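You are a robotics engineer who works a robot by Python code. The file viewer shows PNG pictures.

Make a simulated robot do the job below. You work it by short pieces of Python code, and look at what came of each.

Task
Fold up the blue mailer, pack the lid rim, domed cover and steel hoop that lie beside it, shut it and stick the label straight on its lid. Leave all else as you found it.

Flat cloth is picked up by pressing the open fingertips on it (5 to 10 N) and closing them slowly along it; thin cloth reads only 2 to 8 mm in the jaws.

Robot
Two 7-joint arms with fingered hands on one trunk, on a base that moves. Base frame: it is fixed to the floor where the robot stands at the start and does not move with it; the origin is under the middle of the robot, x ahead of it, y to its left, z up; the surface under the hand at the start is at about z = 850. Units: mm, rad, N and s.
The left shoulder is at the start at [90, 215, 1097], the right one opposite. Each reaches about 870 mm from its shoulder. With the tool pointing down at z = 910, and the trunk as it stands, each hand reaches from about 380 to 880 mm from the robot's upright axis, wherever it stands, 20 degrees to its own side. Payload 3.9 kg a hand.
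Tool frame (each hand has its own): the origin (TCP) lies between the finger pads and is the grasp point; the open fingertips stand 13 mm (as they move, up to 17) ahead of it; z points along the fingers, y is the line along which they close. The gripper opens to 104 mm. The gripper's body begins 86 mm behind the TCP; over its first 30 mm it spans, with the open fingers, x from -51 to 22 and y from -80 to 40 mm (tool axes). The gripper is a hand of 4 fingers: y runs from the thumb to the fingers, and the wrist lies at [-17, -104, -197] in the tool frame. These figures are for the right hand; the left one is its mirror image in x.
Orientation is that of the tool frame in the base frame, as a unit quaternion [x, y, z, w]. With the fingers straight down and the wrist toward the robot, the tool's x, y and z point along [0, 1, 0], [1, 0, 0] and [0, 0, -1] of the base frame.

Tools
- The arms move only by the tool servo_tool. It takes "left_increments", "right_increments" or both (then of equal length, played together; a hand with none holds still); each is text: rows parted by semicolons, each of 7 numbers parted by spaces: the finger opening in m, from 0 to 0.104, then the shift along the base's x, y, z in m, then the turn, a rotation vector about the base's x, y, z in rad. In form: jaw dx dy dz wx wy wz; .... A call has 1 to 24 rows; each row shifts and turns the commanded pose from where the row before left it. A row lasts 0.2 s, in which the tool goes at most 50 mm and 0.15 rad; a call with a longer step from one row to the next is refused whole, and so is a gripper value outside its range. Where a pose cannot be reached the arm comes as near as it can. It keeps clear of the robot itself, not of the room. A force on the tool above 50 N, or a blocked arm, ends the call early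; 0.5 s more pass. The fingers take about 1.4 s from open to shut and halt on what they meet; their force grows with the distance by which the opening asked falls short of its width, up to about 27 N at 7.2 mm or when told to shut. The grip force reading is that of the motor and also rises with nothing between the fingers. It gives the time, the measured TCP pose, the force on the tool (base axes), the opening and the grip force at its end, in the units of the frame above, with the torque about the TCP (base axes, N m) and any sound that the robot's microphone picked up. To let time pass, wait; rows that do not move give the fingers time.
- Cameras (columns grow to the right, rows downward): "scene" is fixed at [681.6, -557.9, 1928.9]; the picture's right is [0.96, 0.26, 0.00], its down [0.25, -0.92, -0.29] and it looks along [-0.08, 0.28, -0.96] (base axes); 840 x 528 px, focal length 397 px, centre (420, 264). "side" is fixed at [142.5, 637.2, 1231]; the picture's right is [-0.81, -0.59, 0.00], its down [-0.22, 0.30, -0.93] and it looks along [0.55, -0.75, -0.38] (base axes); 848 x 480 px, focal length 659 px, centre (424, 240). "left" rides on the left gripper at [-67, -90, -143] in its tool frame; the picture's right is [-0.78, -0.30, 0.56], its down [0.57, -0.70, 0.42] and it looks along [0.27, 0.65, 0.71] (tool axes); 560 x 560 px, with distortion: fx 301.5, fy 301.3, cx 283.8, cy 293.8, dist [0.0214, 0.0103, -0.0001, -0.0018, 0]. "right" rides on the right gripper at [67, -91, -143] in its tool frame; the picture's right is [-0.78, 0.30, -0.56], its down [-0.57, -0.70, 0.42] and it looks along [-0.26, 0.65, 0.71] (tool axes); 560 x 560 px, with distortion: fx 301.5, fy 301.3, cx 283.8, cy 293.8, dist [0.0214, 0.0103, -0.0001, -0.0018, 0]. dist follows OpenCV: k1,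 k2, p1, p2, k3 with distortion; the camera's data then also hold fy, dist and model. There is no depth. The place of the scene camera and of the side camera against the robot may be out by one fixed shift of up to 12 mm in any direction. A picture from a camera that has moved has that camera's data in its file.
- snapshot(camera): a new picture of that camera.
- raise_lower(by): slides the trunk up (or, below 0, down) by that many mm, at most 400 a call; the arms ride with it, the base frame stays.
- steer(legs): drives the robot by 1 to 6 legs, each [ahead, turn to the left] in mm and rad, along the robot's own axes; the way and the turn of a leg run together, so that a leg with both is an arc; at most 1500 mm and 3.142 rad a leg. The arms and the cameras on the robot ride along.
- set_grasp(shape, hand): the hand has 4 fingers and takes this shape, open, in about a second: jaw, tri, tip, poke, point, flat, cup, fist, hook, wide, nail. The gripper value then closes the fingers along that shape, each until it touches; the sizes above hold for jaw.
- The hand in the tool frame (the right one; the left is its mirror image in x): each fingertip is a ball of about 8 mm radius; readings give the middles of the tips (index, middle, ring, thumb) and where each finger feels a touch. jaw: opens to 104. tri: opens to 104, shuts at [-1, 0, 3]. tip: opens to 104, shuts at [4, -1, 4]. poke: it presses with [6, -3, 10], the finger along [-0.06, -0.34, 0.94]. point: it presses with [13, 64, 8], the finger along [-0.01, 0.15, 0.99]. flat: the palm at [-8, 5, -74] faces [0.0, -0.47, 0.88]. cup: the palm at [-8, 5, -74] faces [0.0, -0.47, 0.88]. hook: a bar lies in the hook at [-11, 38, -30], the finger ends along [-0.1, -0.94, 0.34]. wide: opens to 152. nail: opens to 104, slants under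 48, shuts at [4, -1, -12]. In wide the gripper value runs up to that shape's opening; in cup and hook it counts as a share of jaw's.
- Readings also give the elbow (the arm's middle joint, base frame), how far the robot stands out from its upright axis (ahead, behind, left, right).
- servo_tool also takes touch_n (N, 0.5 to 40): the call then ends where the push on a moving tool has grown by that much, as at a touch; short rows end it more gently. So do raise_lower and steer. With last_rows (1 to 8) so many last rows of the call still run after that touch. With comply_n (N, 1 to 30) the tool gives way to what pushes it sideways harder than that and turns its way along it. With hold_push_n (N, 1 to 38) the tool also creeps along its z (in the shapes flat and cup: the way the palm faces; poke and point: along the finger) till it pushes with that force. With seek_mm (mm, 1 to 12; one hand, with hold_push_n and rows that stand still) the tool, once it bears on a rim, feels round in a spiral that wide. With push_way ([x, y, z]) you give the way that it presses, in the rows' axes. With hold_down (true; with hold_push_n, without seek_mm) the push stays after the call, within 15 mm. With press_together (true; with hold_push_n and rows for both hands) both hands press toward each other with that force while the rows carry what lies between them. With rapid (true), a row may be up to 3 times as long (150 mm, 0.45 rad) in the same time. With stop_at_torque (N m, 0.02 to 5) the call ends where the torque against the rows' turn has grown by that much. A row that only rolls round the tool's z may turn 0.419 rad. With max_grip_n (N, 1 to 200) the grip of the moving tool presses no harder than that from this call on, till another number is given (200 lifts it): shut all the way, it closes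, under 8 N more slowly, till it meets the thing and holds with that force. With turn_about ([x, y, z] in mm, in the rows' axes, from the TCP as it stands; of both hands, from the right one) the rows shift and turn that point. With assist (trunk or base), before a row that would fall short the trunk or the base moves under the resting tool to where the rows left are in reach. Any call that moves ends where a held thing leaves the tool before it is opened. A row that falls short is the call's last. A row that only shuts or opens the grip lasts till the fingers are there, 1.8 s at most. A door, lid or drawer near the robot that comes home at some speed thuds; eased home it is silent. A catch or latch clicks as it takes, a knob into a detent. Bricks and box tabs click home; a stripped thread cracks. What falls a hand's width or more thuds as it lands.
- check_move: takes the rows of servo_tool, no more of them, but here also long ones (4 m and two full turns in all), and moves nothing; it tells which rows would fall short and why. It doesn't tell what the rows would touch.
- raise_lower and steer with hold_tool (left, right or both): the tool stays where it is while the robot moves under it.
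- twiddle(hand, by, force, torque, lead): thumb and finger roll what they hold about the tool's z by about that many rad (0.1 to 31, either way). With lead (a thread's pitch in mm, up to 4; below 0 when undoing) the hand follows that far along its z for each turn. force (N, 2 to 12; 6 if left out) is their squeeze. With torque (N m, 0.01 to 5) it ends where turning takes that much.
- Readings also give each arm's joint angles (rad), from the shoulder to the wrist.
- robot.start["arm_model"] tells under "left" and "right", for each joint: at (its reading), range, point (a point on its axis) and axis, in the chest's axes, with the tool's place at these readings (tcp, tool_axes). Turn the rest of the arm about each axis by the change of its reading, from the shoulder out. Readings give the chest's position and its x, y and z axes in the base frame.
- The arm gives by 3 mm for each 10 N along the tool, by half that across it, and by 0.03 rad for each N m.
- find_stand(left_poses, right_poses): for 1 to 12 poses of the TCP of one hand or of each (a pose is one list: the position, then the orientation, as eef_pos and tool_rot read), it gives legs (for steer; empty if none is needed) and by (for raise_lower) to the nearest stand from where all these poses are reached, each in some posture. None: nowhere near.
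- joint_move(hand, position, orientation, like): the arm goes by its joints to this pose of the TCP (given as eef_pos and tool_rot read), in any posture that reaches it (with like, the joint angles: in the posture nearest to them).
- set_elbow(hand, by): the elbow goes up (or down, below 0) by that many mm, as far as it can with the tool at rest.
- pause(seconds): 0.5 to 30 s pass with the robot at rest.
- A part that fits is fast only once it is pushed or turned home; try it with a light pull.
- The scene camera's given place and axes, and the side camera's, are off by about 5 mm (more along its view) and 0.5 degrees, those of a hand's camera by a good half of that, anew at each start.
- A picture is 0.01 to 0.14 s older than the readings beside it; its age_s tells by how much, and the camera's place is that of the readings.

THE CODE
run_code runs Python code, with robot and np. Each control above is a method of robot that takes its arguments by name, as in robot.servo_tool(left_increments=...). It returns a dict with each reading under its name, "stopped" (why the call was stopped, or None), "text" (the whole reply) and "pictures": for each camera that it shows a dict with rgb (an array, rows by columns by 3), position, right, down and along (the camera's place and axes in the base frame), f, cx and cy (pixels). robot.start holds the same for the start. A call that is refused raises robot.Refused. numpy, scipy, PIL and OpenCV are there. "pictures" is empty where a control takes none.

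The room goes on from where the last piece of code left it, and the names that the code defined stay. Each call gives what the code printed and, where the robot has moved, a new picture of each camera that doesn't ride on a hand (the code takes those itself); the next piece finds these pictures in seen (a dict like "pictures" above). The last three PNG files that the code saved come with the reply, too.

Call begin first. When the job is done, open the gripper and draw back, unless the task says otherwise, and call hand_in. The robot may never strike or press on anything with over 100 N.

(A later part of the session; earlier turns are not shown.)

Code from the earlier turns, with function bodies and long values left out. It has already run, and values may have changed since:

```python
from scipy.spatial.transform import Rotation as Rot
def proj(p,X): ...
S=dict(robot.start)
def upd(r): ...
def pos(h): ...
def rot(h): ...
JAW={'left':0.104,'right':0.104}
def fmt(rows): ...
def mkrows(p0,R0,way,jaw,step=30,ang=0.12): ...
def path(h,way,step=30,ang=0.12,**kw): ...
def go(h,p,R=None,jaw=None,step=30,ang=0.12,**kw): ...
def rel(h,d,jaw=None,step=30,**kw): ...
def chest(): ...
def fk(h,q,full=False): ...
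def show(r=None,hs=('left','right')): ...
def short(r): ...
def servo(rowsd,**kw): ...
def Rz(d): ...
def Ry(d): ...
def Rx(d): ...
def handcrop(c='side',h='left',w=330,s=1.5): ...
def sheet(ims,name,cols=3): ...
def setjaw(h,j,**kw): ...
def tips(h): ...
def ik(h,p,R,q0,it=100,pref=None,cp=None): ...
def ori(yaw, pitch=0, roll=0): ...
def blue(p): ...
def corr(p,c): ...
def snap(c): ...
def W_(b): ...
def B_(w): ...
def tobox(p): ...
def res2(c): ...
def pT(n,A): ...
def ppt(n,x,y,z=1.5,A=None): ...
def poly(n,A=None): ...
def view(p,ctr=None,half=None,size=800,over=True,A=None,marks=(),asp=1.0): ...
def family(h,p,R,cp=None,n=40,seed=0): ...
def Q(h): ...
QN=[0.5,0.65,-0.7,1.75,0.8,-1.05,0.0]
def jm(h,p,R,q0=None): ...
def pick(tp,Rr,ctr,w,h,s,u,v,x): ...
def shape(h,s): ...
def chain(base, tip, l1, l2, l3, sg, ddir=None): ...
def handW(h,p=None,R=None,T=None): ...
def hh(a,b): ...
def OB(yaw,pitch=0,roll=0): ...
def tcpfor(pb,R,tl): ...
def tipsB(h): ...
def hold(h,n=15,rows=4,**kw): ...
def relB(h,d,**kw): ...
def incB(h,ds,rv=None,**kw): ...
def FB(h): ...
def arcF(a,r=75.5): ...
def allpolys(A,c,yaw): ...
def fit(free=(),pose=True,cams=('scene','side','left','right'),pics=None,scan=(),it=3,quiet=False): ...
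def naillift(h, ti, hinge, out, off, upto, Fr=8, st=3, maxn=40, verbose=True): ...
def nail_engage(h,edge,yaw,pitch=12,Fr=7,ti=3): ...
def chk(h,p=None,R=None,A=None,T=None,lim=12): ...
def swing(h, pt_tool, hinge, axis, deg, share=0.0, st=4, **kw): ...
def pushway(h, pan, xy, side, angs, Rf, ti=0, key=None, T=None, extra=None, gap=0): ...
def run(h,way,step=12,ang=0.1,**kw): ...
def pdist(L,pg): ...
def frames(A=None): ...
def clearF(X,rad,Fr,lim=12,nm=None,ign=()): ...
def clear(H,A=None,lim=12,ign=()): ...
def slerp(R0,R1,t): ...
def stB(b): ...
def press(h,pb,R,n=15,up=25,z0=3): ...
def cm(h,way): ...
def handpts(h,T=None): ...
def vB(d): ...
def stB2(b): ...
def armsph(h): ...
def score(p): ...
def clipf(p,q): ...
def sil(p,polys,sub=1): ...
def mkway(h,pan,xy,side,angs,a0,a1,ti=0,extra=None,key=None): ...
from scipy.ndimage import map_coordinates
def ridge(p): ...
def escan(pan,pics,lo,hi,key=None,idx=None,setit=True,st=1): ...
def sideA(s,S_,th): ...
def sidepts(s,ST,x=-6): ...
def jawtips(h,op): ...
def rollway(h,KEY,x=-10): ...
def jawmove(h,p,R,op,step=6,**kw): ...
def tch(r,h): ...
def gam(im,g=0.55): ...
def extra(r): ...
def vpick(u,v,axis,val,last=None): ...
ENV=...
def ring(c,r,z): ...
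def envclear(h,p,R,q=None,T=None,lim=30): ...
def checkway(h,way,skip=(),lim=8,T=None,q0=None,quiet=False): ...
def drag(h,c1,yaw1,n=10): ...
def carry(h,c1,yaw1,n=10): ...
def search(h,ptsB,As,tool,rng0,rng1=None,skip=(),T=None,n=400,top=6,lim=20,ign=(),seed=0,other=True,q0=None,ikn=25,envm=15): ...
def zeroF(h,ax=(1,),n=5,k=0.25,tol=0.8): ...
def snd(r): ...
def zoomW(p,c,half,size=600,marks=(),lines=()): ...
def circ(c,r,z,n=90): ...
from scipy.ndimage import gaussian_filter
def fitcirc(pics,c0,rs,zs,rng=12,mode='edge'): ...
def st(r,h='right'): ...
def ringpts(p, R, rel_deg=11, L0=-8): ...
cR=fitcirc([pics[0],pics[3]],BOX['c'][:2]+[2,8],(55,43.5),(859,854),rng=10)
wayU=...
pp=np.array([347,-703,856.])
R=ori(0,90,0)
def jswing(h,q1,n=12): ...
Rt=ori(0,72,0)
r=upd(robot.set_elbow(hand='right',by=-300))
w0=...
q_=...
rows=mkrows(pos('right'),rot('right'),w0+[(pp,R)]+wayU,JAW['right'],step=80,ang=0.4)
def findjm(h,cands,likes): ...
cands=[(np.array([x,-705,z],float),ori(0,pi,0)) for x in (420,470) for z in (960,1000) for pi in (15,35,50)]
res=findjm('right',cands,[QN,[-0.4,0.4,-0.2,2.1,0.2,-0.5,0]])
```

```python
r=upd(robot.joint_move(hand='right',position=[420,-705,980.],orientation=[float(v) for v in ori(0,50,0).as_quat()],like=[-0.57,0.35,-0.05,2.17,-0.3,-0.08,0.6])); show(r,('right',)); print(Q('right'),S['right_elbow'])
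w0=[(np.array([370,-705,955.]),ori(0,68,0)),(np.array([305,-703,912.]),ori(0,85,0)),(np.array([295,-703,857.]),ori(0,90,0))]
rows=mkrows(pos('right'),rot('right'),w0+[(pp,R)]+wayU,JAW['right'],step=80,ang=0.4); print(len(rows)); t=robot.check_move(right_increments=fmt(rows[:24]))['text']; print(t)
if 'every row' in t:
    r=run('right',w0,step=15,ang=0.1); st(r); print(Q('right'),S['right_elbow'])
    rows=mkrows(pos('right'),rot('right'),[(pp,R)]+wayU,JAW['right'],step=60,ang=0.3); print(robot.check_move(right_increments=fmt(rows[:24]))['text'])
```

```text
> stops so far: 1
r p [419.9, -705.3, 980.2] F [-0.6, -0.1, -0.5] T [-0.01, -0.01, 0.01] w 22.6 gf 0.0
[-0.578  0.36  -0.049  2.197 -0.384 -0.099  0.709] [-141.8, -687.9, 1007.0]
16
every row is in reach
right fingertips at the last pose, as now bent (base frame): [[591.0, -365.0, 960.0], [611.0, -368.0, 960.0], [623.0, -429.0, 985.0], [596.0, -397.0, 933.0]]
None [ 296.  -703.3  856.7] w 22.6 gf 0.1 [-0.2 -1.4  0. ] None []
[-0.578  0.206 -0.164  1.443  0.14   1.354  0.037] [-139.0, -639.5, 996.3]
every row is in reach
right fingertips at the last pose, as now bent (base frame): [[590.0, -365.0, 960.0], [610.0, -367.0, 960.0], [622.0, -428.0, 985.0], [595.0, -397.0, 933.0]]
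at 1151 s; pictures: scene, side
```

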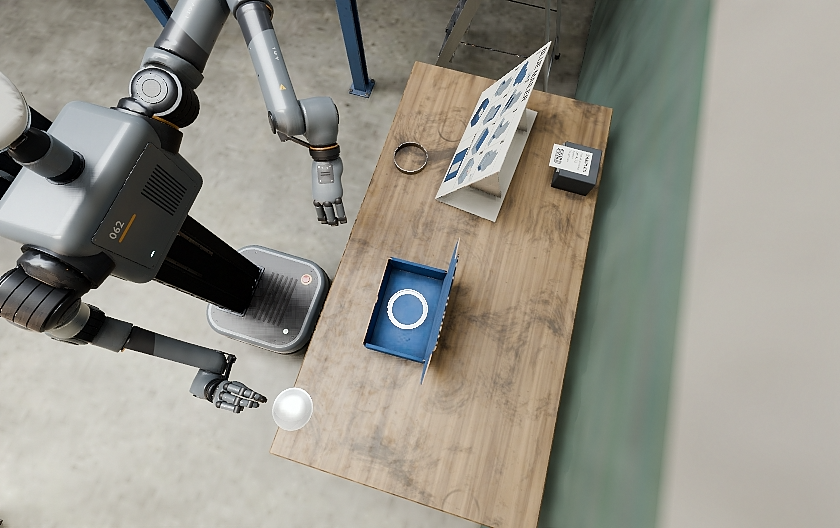

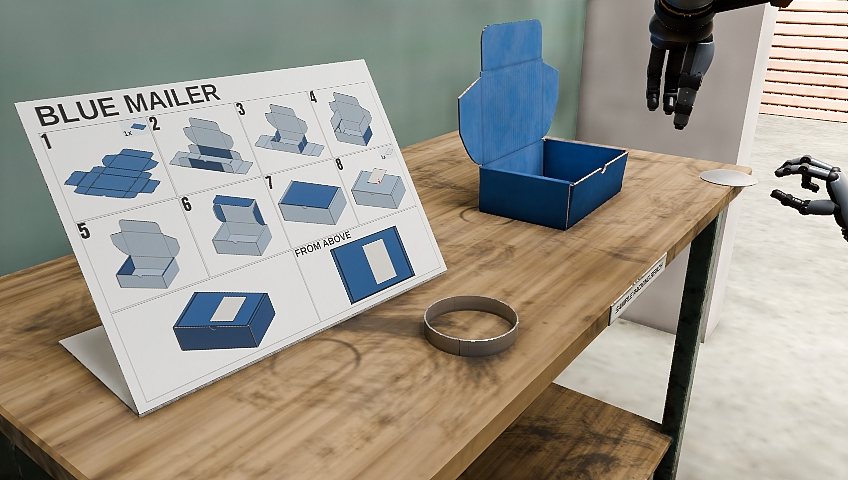

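```python
R=ori(0,95,0)
r=run('right',[(np.array([330,-702.5,855.8]),R)],step=8); r=run('right',[(np.array([350,-702.5,855.8]),R)],step=2,touch_n=2); st(r); print(tips('right')[[0,1,3]].round(1))
if r['stopped']: r=rel('right',(-1.5,0,0))
r=setjaw('right',0.012); st(r); print(tips('right')[[0,1,3]].round(1))
r=servo({'right':[[0.0,0,0,0,0,0,0]]*5},max_grip_n=15); st(r); print(tips('right')[[0,1,3]].round(1))
sheet([zoomW(snap('side'),(370,-703,855),70),zoomW(snap('right'),(350,-703,855),50)],'a.png',2)
```

```text
None [ 350.5 -700.8  855.4] w 22.6 gf 0.0 [-0.6  0.7 -0.7] [None, None, None, [4.0, -25.3, 13.2]] []
[[ 352.8 -692.1  875.6]
 [ 352.  -711.8  876. ]
 [ 356.6 -700.   835. ]]
None [ 350.7 -700.9  855.2] w 11.2 gf 0.0 [0.1 0.8 1.1] None []
[[ 353.1 -692.8  868.1]
 [ 353.2 -711.9  870. ]
 [ 355.3 -700.5  841.1]]
None [ 350.8 -700.9  855.3] w 2.6 gf 14.9 [-0.4 -0.5 -1.3] [[7.3, 3.1, 3.9], [-12.4, 4.8, 3.8], None, [0.4, -4.2, 2.9]] []
[[ 354.2 -694.1  864.2]
 [ 354.6 -712.6  866.4]
 [ 354.8 -700.7  846.2]]
at 1158 s; pictures: scene, side, a.png
```

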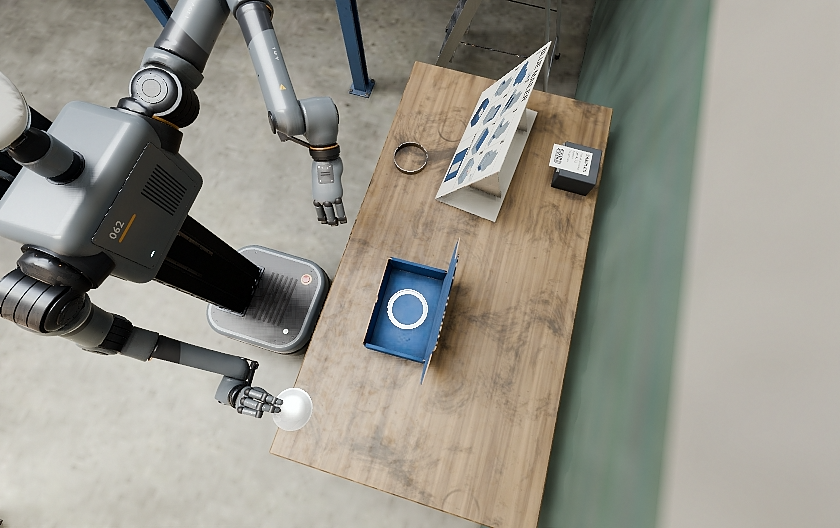

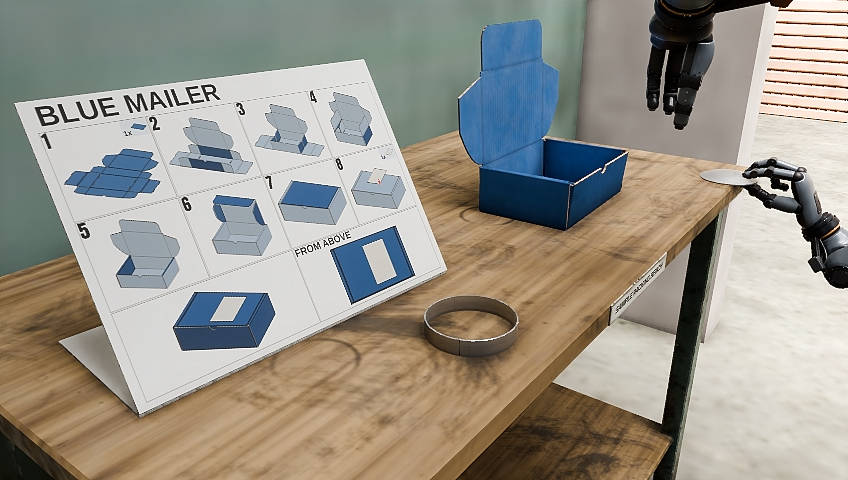

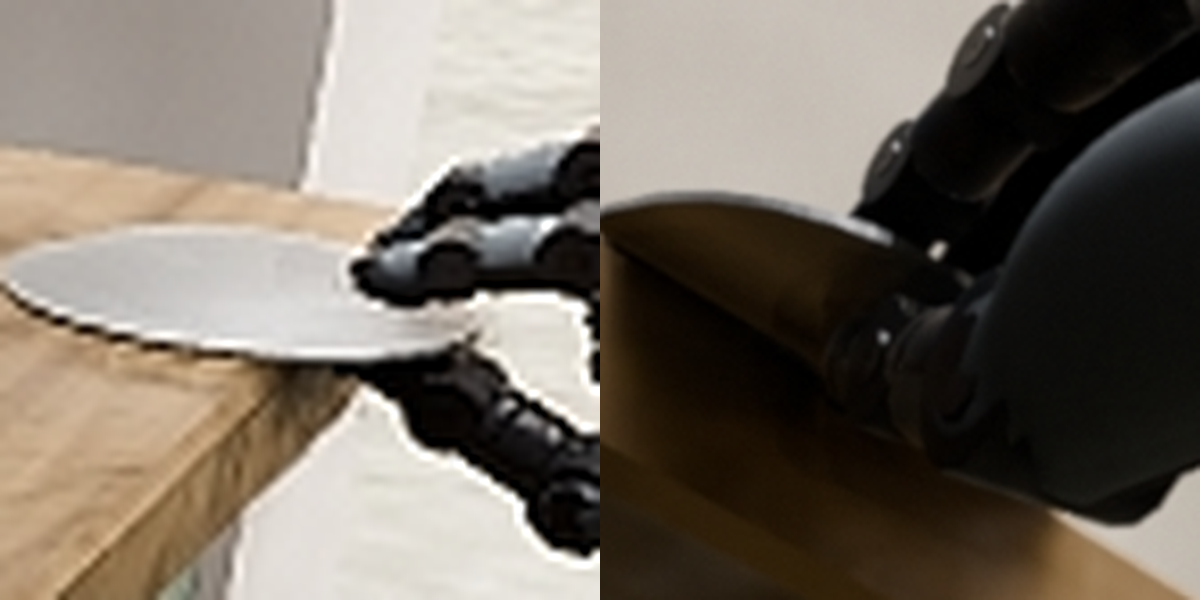

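```python
r=run('right',[(np.array([350,-701,885.]),ori(0,93,0))],step=4,ang=0.03); st(r)
i1=zoomW(snap('side'),pos('right')+[30,0,0],80)
if not short(r):
    w=[(np.array([378,-701,930.]),ori(0,78,0)),(np.array([430,-700,985.]),ori(5,58,0))]
    r=run('right',w,step=7,ang=0.05); st(r)
sheet([i1,zoomW(snap('side'),pos('right')+[25,0,-25],80),zoomW(snap('right'),pos('right')+[10,0,-10],60),zoomW(snap('scene'),pos('right')+[25,0,-25],90)],'a.png',2); print(Q('right'),S['right_elbow'])
```

```text
None [ 348.5 -702.5  883.8] w 2.4 gf 14.7 [-0.9 -0.1 -1.2] [[7.4, 3.2, 4.0], [-11.9, 4.1, 3.3], None, [-0.1, -3.3, 4.5]] []
None [ 429.4 -698.9  988.1] w 2.1 gf 15.5 [-0.1 -0.7 -1.5] [[7.7, 3.0, 3.4], [-11.5, 4.5, 3.3], None, [0.0, -3.7, 3.9]] []
[-0.557  0.372 -0.049  2.19   0.094  0.052  0.236] [-134.7, -688.2, 1006.4]
at 1164 s; pictures: scene, side, a.png
```

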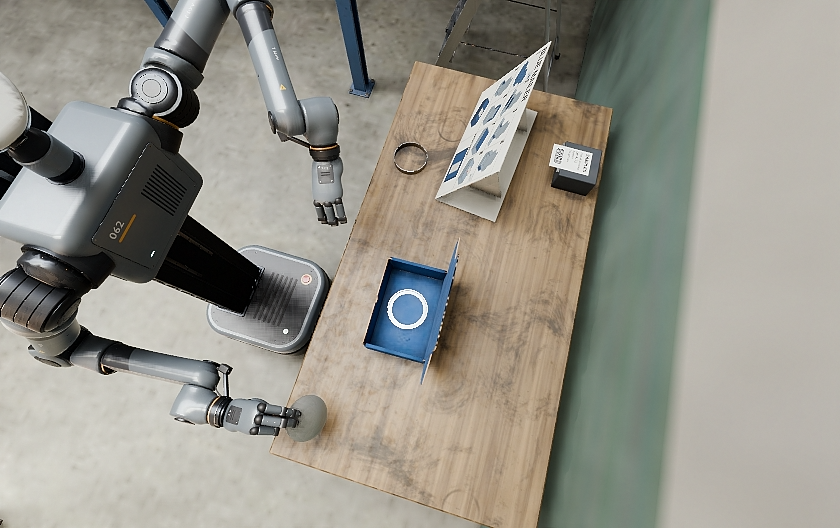

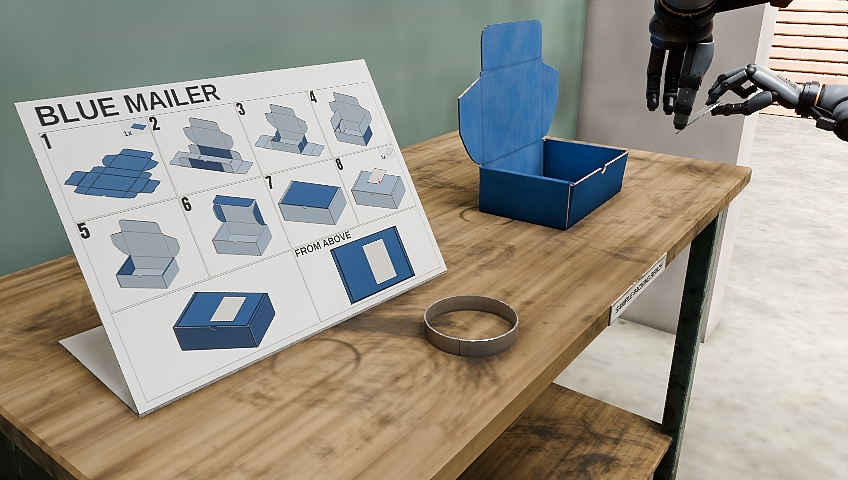

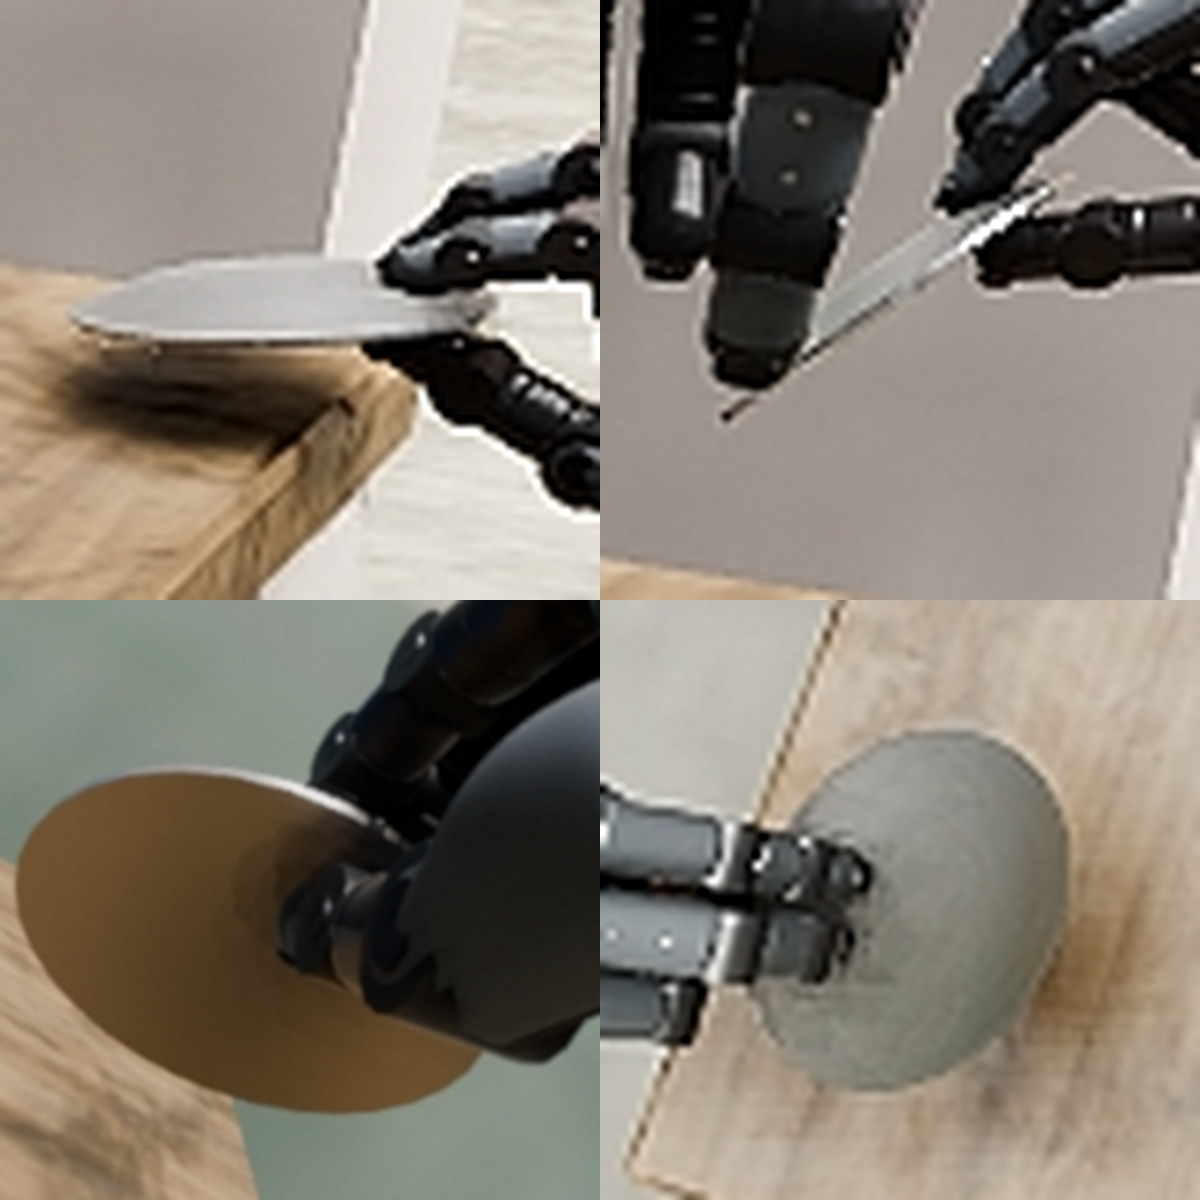

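```python
def discpts(p,R,rel_deg=-9,L0=-15.5,r=52.5):
    d=np.array([0,np.sin(np.radians(rel_deg)),np.cos(np.radians(rel_deg))]); a=np.linspace(0,2*np.pi,40)
    X=d*(L0+r)+r*(np.outer(np.cos(a),d)+np.outer(np.sin(a),[1,0,0])); return p+R.apply(X)
yw=84
for (y,z) in [(-8,66),(-14,56),(-19,46),(-23,36),(-26,28),(-45,26)]:
    out=[]
    for pi in (30,35,40,45,50,55,60):
        p_=W_((-7,y,z)); R_=OB(yw,pi,0); X,rad,nm=handW('right',p_,R_); c=clear((X,rad,nm),None,30); c.pop('floor',None)
        q,e,m,el=ik('right',p_,R_,[1.0,0.6,-1.2,0.9,-0.3,1.0,1.3])
        out.append((pi,round(min([30]+[v[0] for v in c.values()])),round(m,2) if e<1 else -1))
    print(y,z,out)
```

```text
-8 66 [(30, 30, np.float64(0.57)), (35, 30, np.float64(0.52)), (40, 26, np.float64(0.45)), (45, 19, np.float64(0.37)), (50, 13, np.float64(0.19)), (55, 7, -1), (60, -1, -1)]
-14 56 [(30, 30, np.float64(0.52)), (35, 28, np.float64(0.47)), (40, 22, np.float64(0.39)), (45, 16, np.float64(0.31)), (50, 8, -1), (55, 1, -1), (60, -6, -1)]
-19 46 [(30, 29, np.float64(0.48)), (35, 23, np.float64(0.41)), (40, 17, np.float64(0.33)), (45, 9, -1), (50, 1, -1), (55, -7, -1), (60, -11, -1)]
-23 36 [(30, 20, np.float64(0.42)), (35, 15, np.float64(0.35)), (40, 7, np.float64(0.31)), (45, -1, -1), (50, -8, -1), (55, -12, -1), (60, -19, -1)]
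-26 28 [(30, 12, np.float64(0.37)), (35, 8, np.float64(0.3)), (40, -1, -1), (45, -8, -1), (50, -12, -1), (55, -15, -1), (60, -27, -1)]
-45 26 [(30, 0, np.float64(0.35)), (35, -8, np.float64(0.3)), (40, -14, -1), (45, -14, -1), (50, -14, -1), (55, -14, -1), (60, -29, -1)]
at 1164 s; pictures: none, as the robot has not moved
```

```python
r=run('right',[(np.array([440,-690,1020.]),ori(20,50,0))],step=10,ang=0.06); st(r)
r=upd(robot.steer(legs=[[80,0]])); st(r); print(S['robot x, y, heading'])
pics=fit([],pose=True); cR=fitcirc([pics[0]],cR,(55,43.5),(859,854),rng=4); print(B_(np.r_[cR,853]))
wayU=[(np.array([550,-610,1045.]),OB(52,46,0)),(W_((-12,-60,190)),OB(78,45,0)),(W_((-9,0,160)),OB(yw,45,0)),(W_((-9,2,100)),OB(yw,45,0))]
checkway('right',wayU,lim=20)
for w in wayU: X=B_(discpts(*w)); print(X.min(0).round(),X.max(0).round())
rows=mkrows(pos('right'),rot('right'),wayU+[(W_((-9,-14,56)),OB(yw,43,0))],JAW['right'],step=60,ang=0.3); t=robot.check_move(right_increments=fmt(rows[:24]))['text']; print(t)
if 'every row' in t:
    r=run('right',wayU,step=12,ang=0.06); st(r); print(S['right_elbow'])
pics=[snap('side'),snap('scene'),snap('right')]
ims=[zoomW(p,W_((0,20,50)),100,lines=[discpts(pos('right'),rot('right'))]) for p in pics]
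sheet(ims,'a.png',2)
```

```text
None [ 440.9 -689.8 1017.3] w 2.1 gf 15.2 [-0.6 -0.6 -0.9] [[7.0, 3.0, 4.2], [-11.3, 4.0, 2.6], None, [0.2, -4.3, 4.4]] []
None [ 516.9 -690.5 1018.4] w 2.8 gf 14.6 [ 0.2 -0.6 -1.6] [[7.4, 3.2, 3.9], [-11.3, 2.8, 3.2], None, [-0.1, -4.6, 4.2]] []
[15.4, -374.1, -0.02]
box [ 603.6 -384.1] 1.13 {}
[-3.54747349 10.32184246  3.        ]
hands (150, 'f2', 'f0', 2) near {} ik margin 0.55 err 0.0
[ -90. -248.  124.] [   1. -167.  207.]
[-59. -71. 118.] [ 44.  -7. 202.]
[-59.  -9.  88.] [ 45.  53. 172.]
[-59.  -7.  28.] [ 45.  55. 112.]
every row is in reach
right fingertips at the last pose, as now bent (base frame): [[590.0, -390.0, 908.0], [608.0, -391.0, 910.0], [622.0, -448.0, 950.0], [595.0, -404.0, 897.0]]
None [ 596.4 -383.   950.1] w 2.0 gf 14.6 [ 0.3 -0.4 -1.8] [[6.6, 3.4, 3.6], [-11.5, 3.6, 3.3], None, [-1.3, -4.1, 3.9]] []
[307.4, -754.6, 1122.4]
at 1175 s; pictures: scene, side, a.png
```

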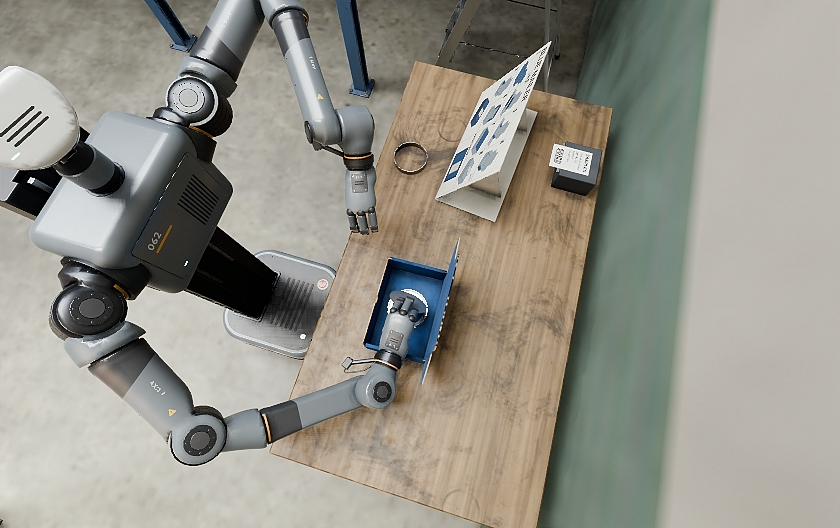

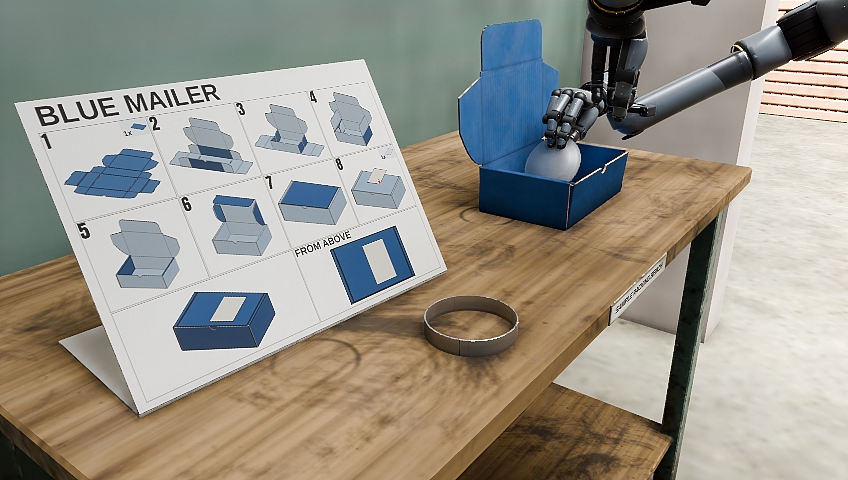

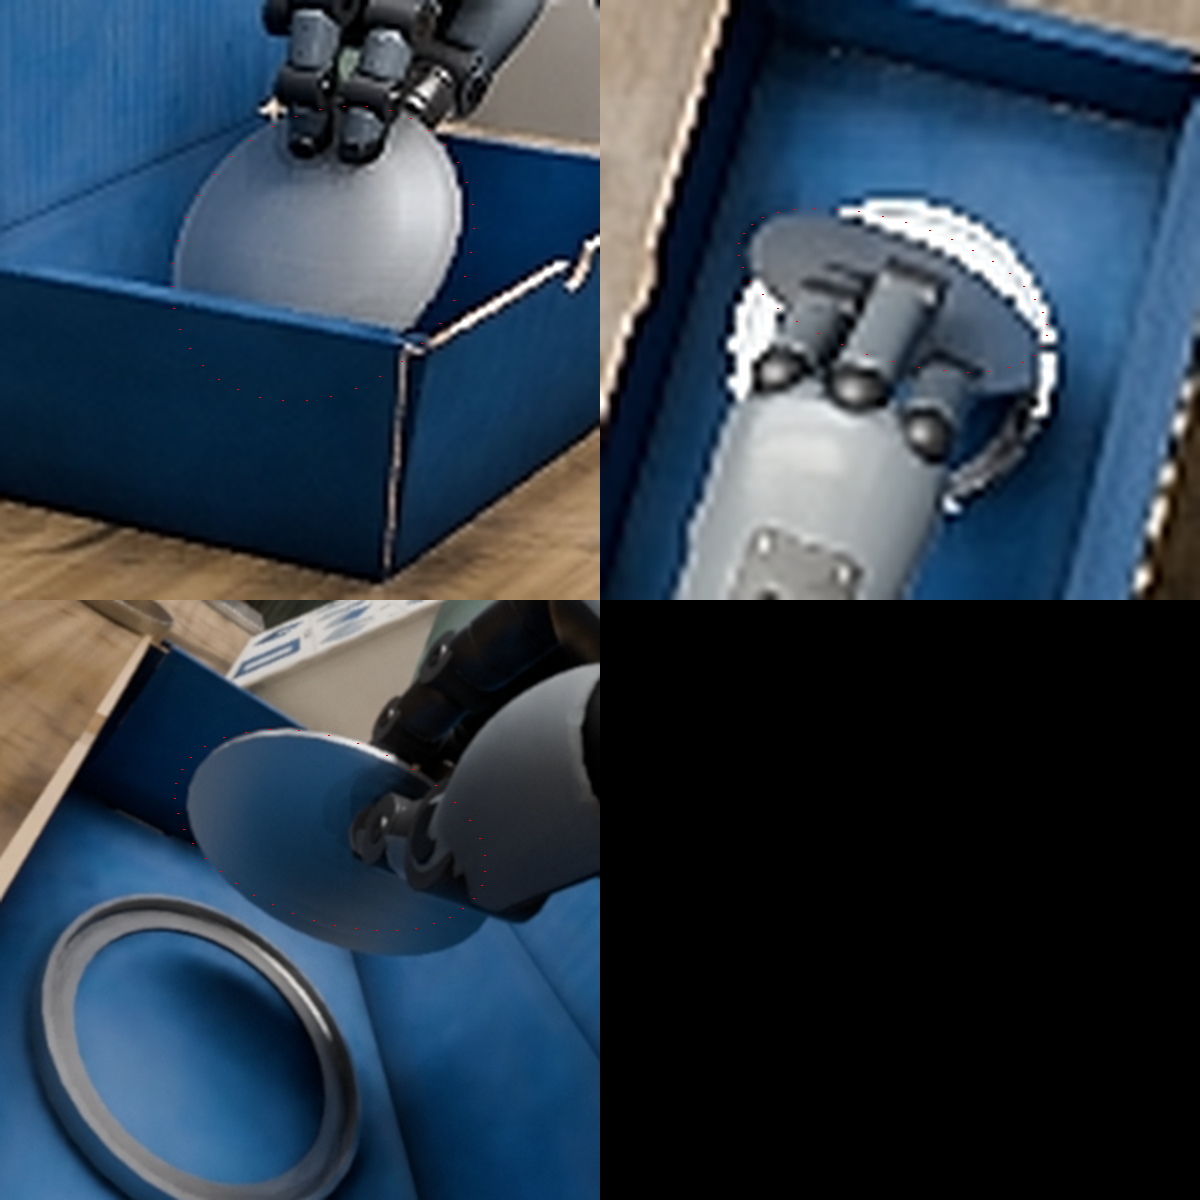

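```python
from scipy.optimize import minimize
def Gmag(p):
    g=gaussian_filter(p['rgb'].astype(float),(0.9,0.9,0)); gy,gx=np.gradient(g,axis=(0,1)); return np.sqrt(np.sqrt((gx**2+gy**2).sum(-1)))
Gs=[Gmag(p) for p in pics]
def disc(x,n=90,r=52.3):
    Rd=Rx(x[3])*Ry(x[4]) if False else Rot.from_euler('xz',[x[3],x[4]],degrees=True)
    a=np.linspace(0,2*np.pi,n,endpoint=False); X=x[:3]+Rd.apply(np.c_[r*np.sin(a),0*a,r*np.cos(a)])
    return pos('right')+rot('right').apply(X)
def fd(x): 
    X=disc(x); s=0
    for p,G,w in zip(pics,Gs,(0.6,0.4,1.5)):
        uv=proj(p,X); s+=w*map_coordinates(G,[uv[:,1],uv[:,0]],order=1).mean()
    return -s
rs=np.random.RandomState(0); best=None
for k in range(60):
    x0=np.array([-2,-10,37,10,5.])+rs.randn(5)*[3,3,2,3,5]
    o=minimize(fd,x0,method='Nelder-Mead',options=dict(initial_simplex=np.vstack([x0,x0+np.eye(5)*2]),maxiter=300))
    if best is None or o.fun<best.fun: best=o
xd=best.x; print(xd.round(1),best.fun); X=B_(disc(xd)); print('low',X[X[:,2].argmin()].round(1),'ctr',X.mean(0).round(1),'top',X[X[:,2].argmax()].round(1))
sheet([zoomW(p,W_((0,20,50)),100,lines=[disc(xd)]) for p in pics],'a.png',2)
```

```text
[-4.  -9.4 34.6  9.6  5.3] -12.41938010797582
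low [ 4.7 47.8 26.1] ctr [-1.3 18.4 68.9] top [ -7.3 -11.  111.8]
at 1175 s; pictures: a.png
```

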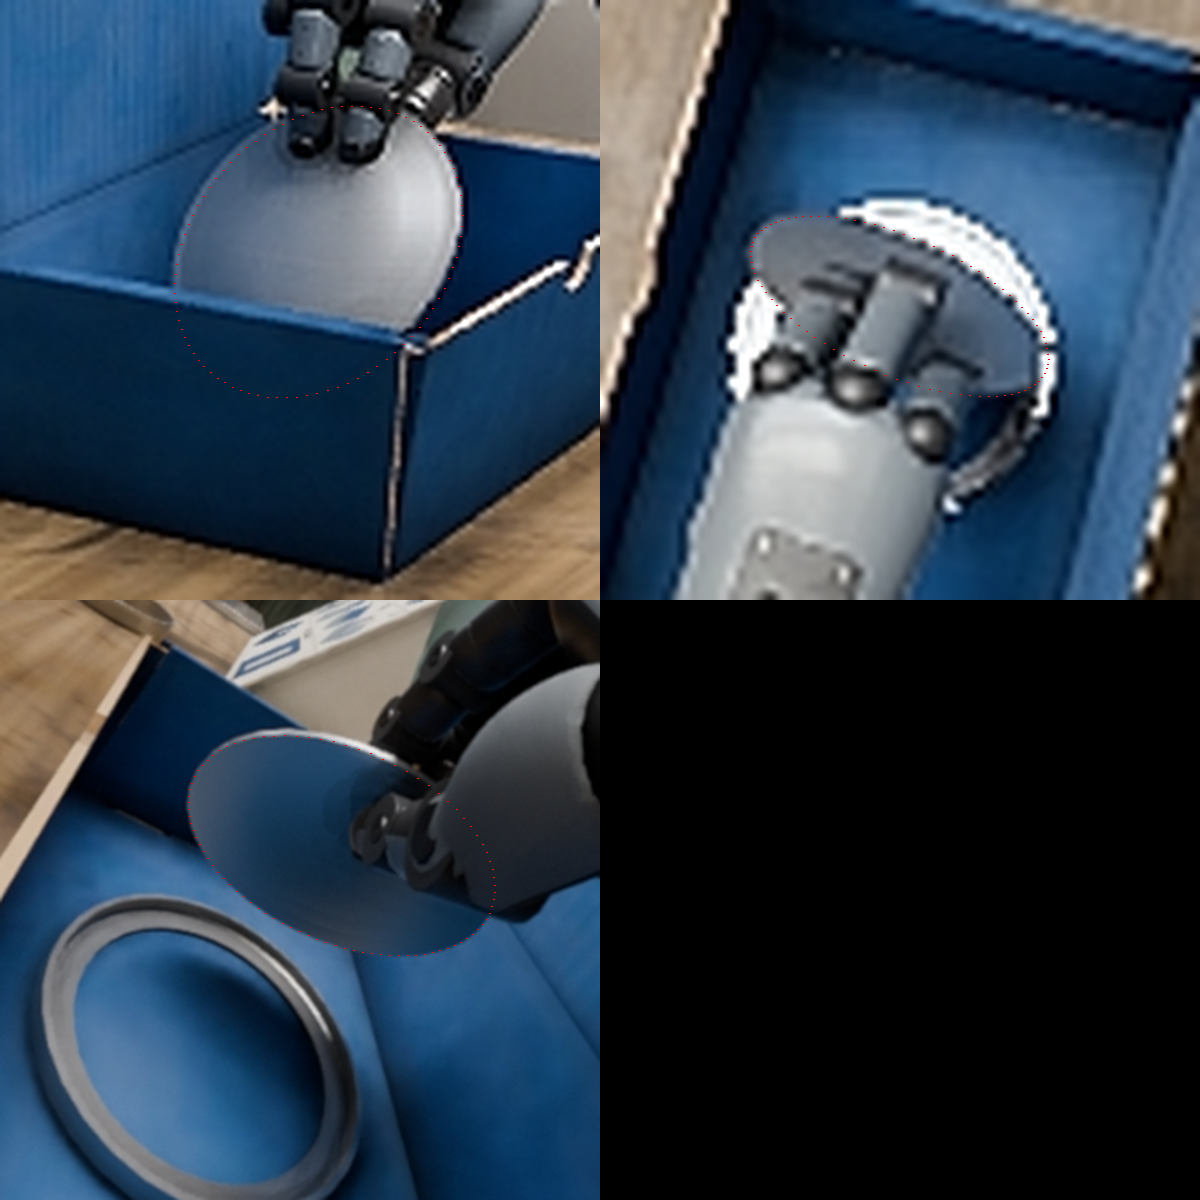

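```python
r=incB('right',[[0.5,3.3,-4]]*3); r=rel('right',(0,0,-10),step=1,touch_n=1.5); st(r); X=B_(disc(xd)); low=X[X[:,2].argmin()]; print('low',low.round(1))
rv=B_(pos('right'))-low; rad_=np.linalg.norm(rv); hz=np.r_[rv[:2]/np.linalg.norm(rv[:2]),0]; a0=np.degrees(np.arcsin(rv[2]/rad_)); print(a0,rad_)
r=servo({'right':[[0.0,0,0,0,0,0,0]]*2},max_grip_n=3); st(r)
ims=[view('right',(0,10,30),100,size=400,over=False)]
for a,pi,op in [(48,45,0),(40,44,0),(32,42,7),(25,38,12)]:
    p_=low+rad_*(np.cos(np.radians(a))*hz+np.sin(np.radians(a))*np.array([0,0,1]))
    c=clear(handW('right',W_(p_),OB(yw,pi,0)),None,12)
    r=jawmove('right',W_(p_),OB(yw,pi,0),op,step=3); print(a,p_.round(),c); st(r); ims.append(view('right',(0,10,30),100,size=400,over=False))
    if short(r) or np.linalg.norm(FB('right'))>5: break
ims.append(view('scene',(0,0,30),120,size=400,over=False))
sheet(ims,'a.png',3)
```

```text
None [ 596.8 -372.2  928. ] w 2.1 gf 14.7 [ 0.9 -0.2 -0.8] [[6.6, 2.6, 3.7], [-11.1, 4.0, 2.6], None, [-1.3, -4.2, 3.9]] []
low [ 5.3 58.4  3.9]
57.1322728482421 88.21864306694121
None [ 597.  -372.2  927.6] w 2.7 gf 2.9 [ 0.4 -1.3 -1.4] [[7.6, 1.8, 3.3], [-11.0, 3.6, 3.0], None, [-0.6, -5.2, 4.4]] []
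48 [-9.  1. 69.] {}
None [ 594.1 -384.   920.6] w 1.8 gf 2.7 [-0.3  0.2 -0.5] [[7.2, 2.4, 5.6], [-12.2, 4.4, 4.7], None, [0.1, -5.7, 3.4]] []
40 [-11.  -7.  61.] {}
None [ 592.7 -391.5  910.8] w 2.2 gf 2.9 [-0.4  0.4 -0.2] [[7.1, 2.6, 6.0], [-12.9, 4.0, 5.5], None, [-0.1, -4.7, 2.1]] []
32 [-13. -14.  51.] {}
None [ 590.2 -398.2  899.4] w 5.9 gf 0.1 [-0.2 -0.2 -0.4] [None, None, None, [-0.2, -9.1, -4.1]] []
25 [-14. -19.  41.] {}
None [ 589.5 -403.2  891.1] w 9.8 gf 0.0 [ 0.2 -0.  -1.8] [None, None, None, [-0.5, -13.9, -8.0]] []
at 1185 s; pictures: scene, side, a.png
```

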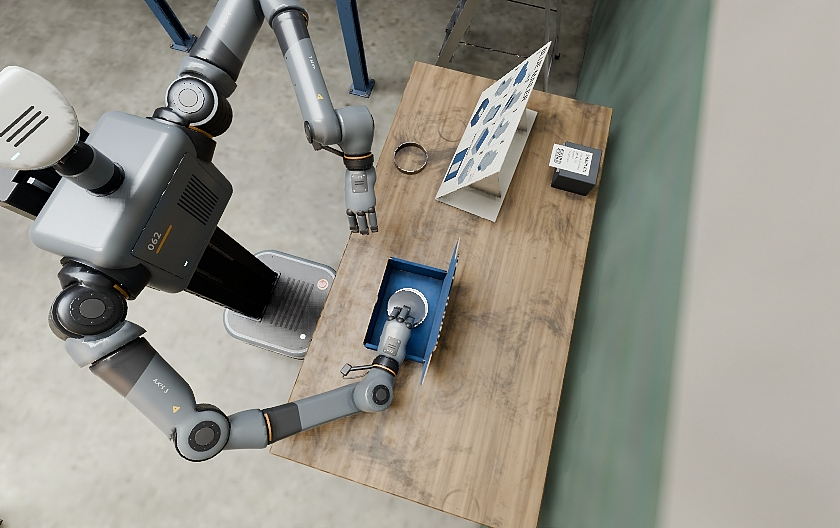

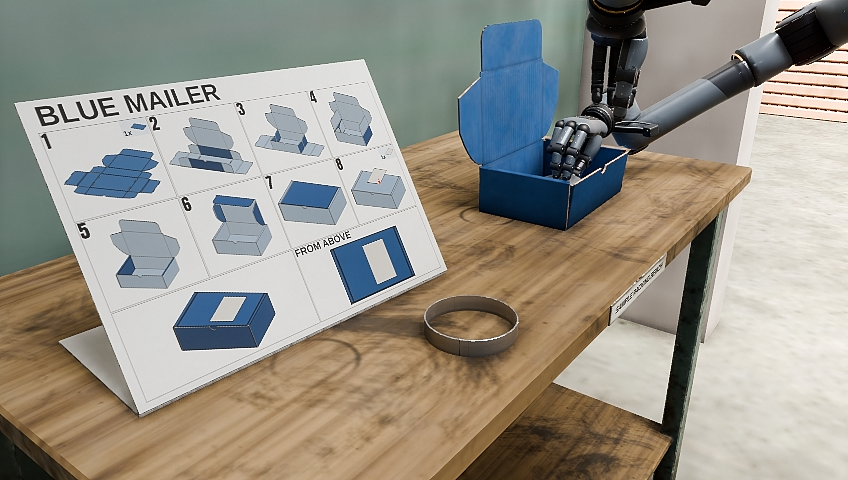

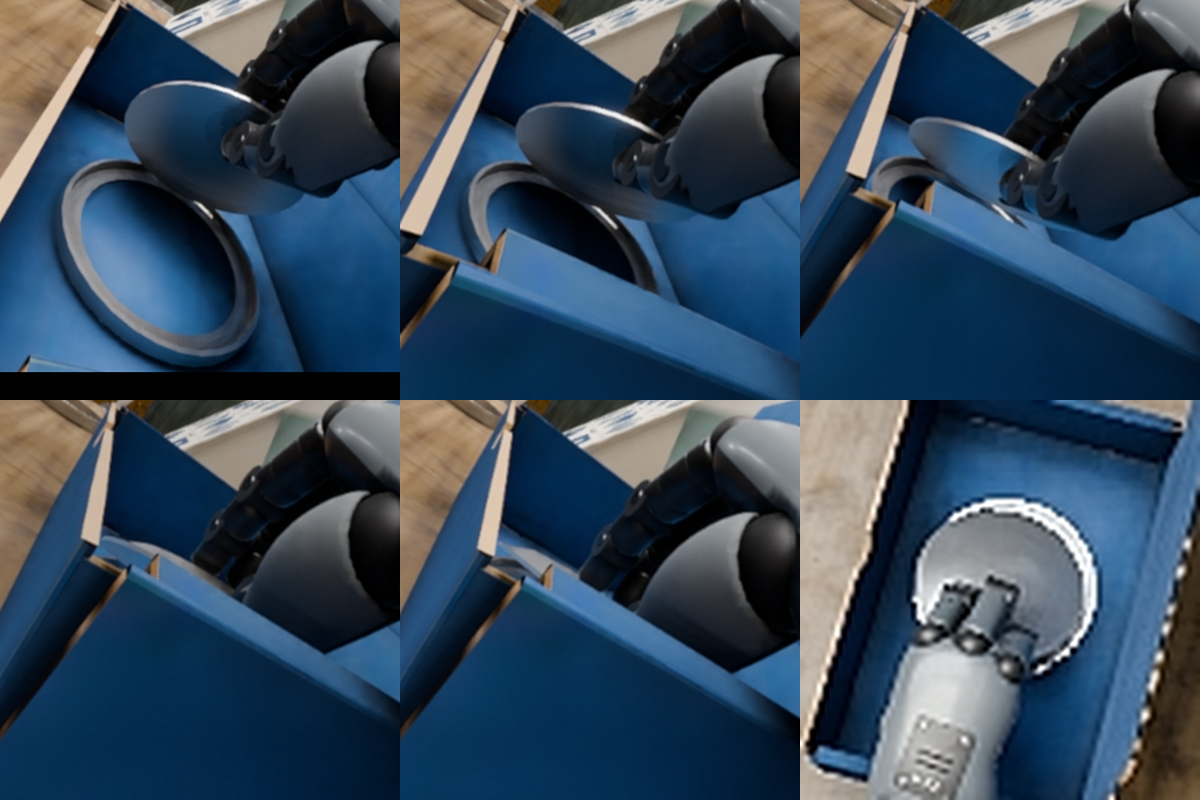

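```python
ims=[]
for p_,pi,op in [((-15,-22,37),33,24),((-16,-26,37),27,38),((-17,-32,37),20,52)]:
    R_=OB(yw,pi,0); T_=jawtips('right',op); th=B_(W_(p_)+R_.apply(T_[3])); c=clear(handW('right',W_(p_),R_,T_),None,12); print(th.round(1),c)
    r=jawmove('right',W_(p_),R_,op,step=2.5,max_grip_n=200); st(r); ims.append(view('scene',(0,0,30),120,size=400,over=False))
    if short(r) or np.linalg.norm(FB('right'))>5: break
ims.append(view('right',(0,10,30),100,size=400,over=False))
sheet(ims,'a.png',2)
```

```text
[-16.6 -37.3  24. ] {}
None [ 588.7 -407.3  887.4] w 24.9 gf 0.1 [ 0.2  0.8 -1.4] [None, None, None, [0.0, -16.7, -2.6]] []
[-18.4 -48.8  22.5] {'floor': (11.0, 't3')}
None [ 589.8 -410.4  888.5] w 38.1 gf 0.0 [ 0.1  0.7 -0.5] None []
[-20.3 -62.9  23. ] {'floor': (11.5, 't3')}
None [ 587.4 -415.7  886.2] w 50.7 gf 0.0 [0.1 0.1 0.7] None []
at 1188 s; pictures: scene, side, a.png
```

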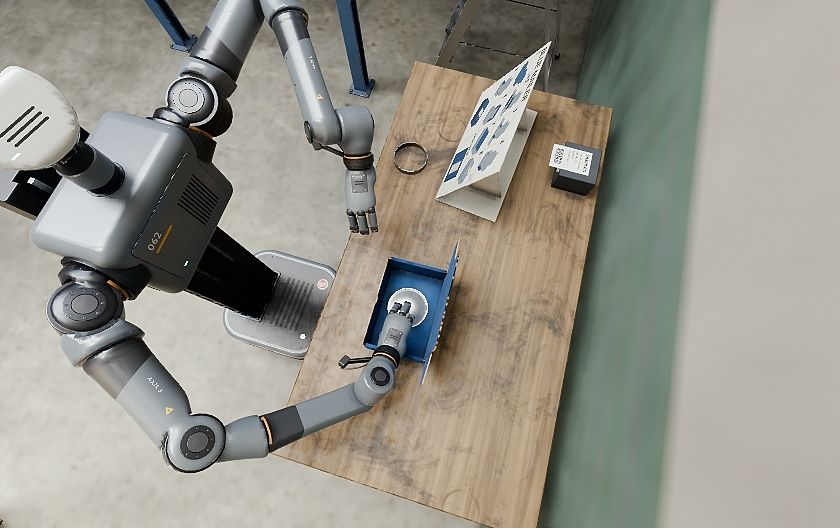

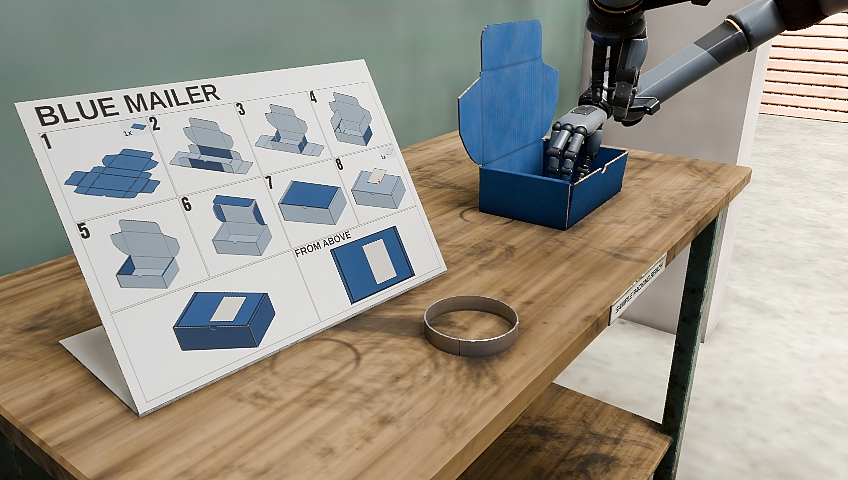

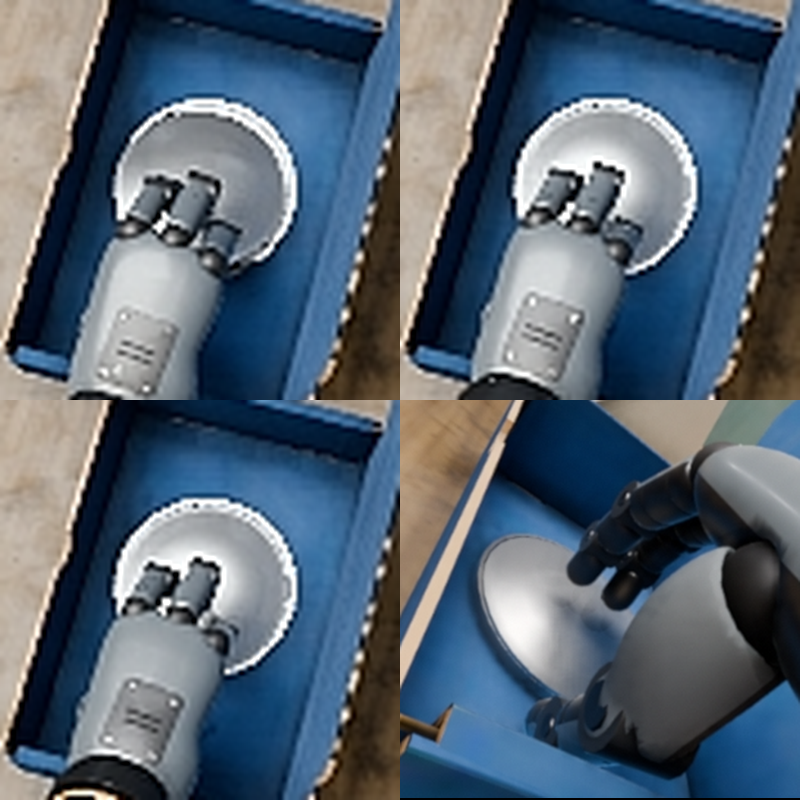

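```python
del ENV['dome']
r=rel('right',(0,0,20),step=6); r=go('right',W_((-20,-60,150)),OB(75,12,0),step=20)
P5=snap('right')
r=run('right',[(np.array([540,-640,1040.]),ori(45,12,0))],step=22); print(Q('right'),S['right_elbow'])
print(Q('left'),S['left_elbow'])
way=[(np.array([450,-100,1040.]),ori(-45,5,0)),(np.array([470,120,960.]),ori(-5,3,0))]
checkway('left',way,lim=60); cm('left',way)
r=run('left',way,step=22); shape('left','wide'); r=setjaw('left',0.135); print(Q('left'),S['left_elbow'])
P4=snap('left'); PD=snap('side'); PS=snap('scene')
ch=fitcirc([P4,PD],(481,82),(52.3,52.3),(872,850.5),rng=8); print(ch)
L=[circ(ch,52.3,872),circ(ch,52.3,850.5)]
sheet([view(P5,(0,10,10),90,size=600,over=False),zoomW(P4,(*ch,860),80,lines=L),zoomW(PD,(*ch,860),80,lines=L),zoomW(PS,(*ch,860),80,lines=L)],'a.png',2)
```

```text
[ 1.395  1.775 -1.805  1.941 -0.539  0.421  1.986] [153.7, -876.0, 1330.3]
[ 1.374  1.824 -1.4    2.494  2.023 -0.604 -0.44 ] [157.4, 115.5, 1345.1]
hands (460, 'f0', 'f0', 0) near {} ik margin 0.01 err 0.0
every row is in reach
left fingertips at the last pose, as now bent (base frame): [[498.0, 109.0, 959.0], [499.0, 129.0, 960.0], [501.0, 150.0, 963.0], [442.0, 123.0, 957.0]]
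[ 0.63   2.128 -1.384  2.131  1.157 -0.077  0.625] [85.1, 103.0, 1374.2]
[476.   84.5]
at 1200 s; pictures: scene, side, a.png
```

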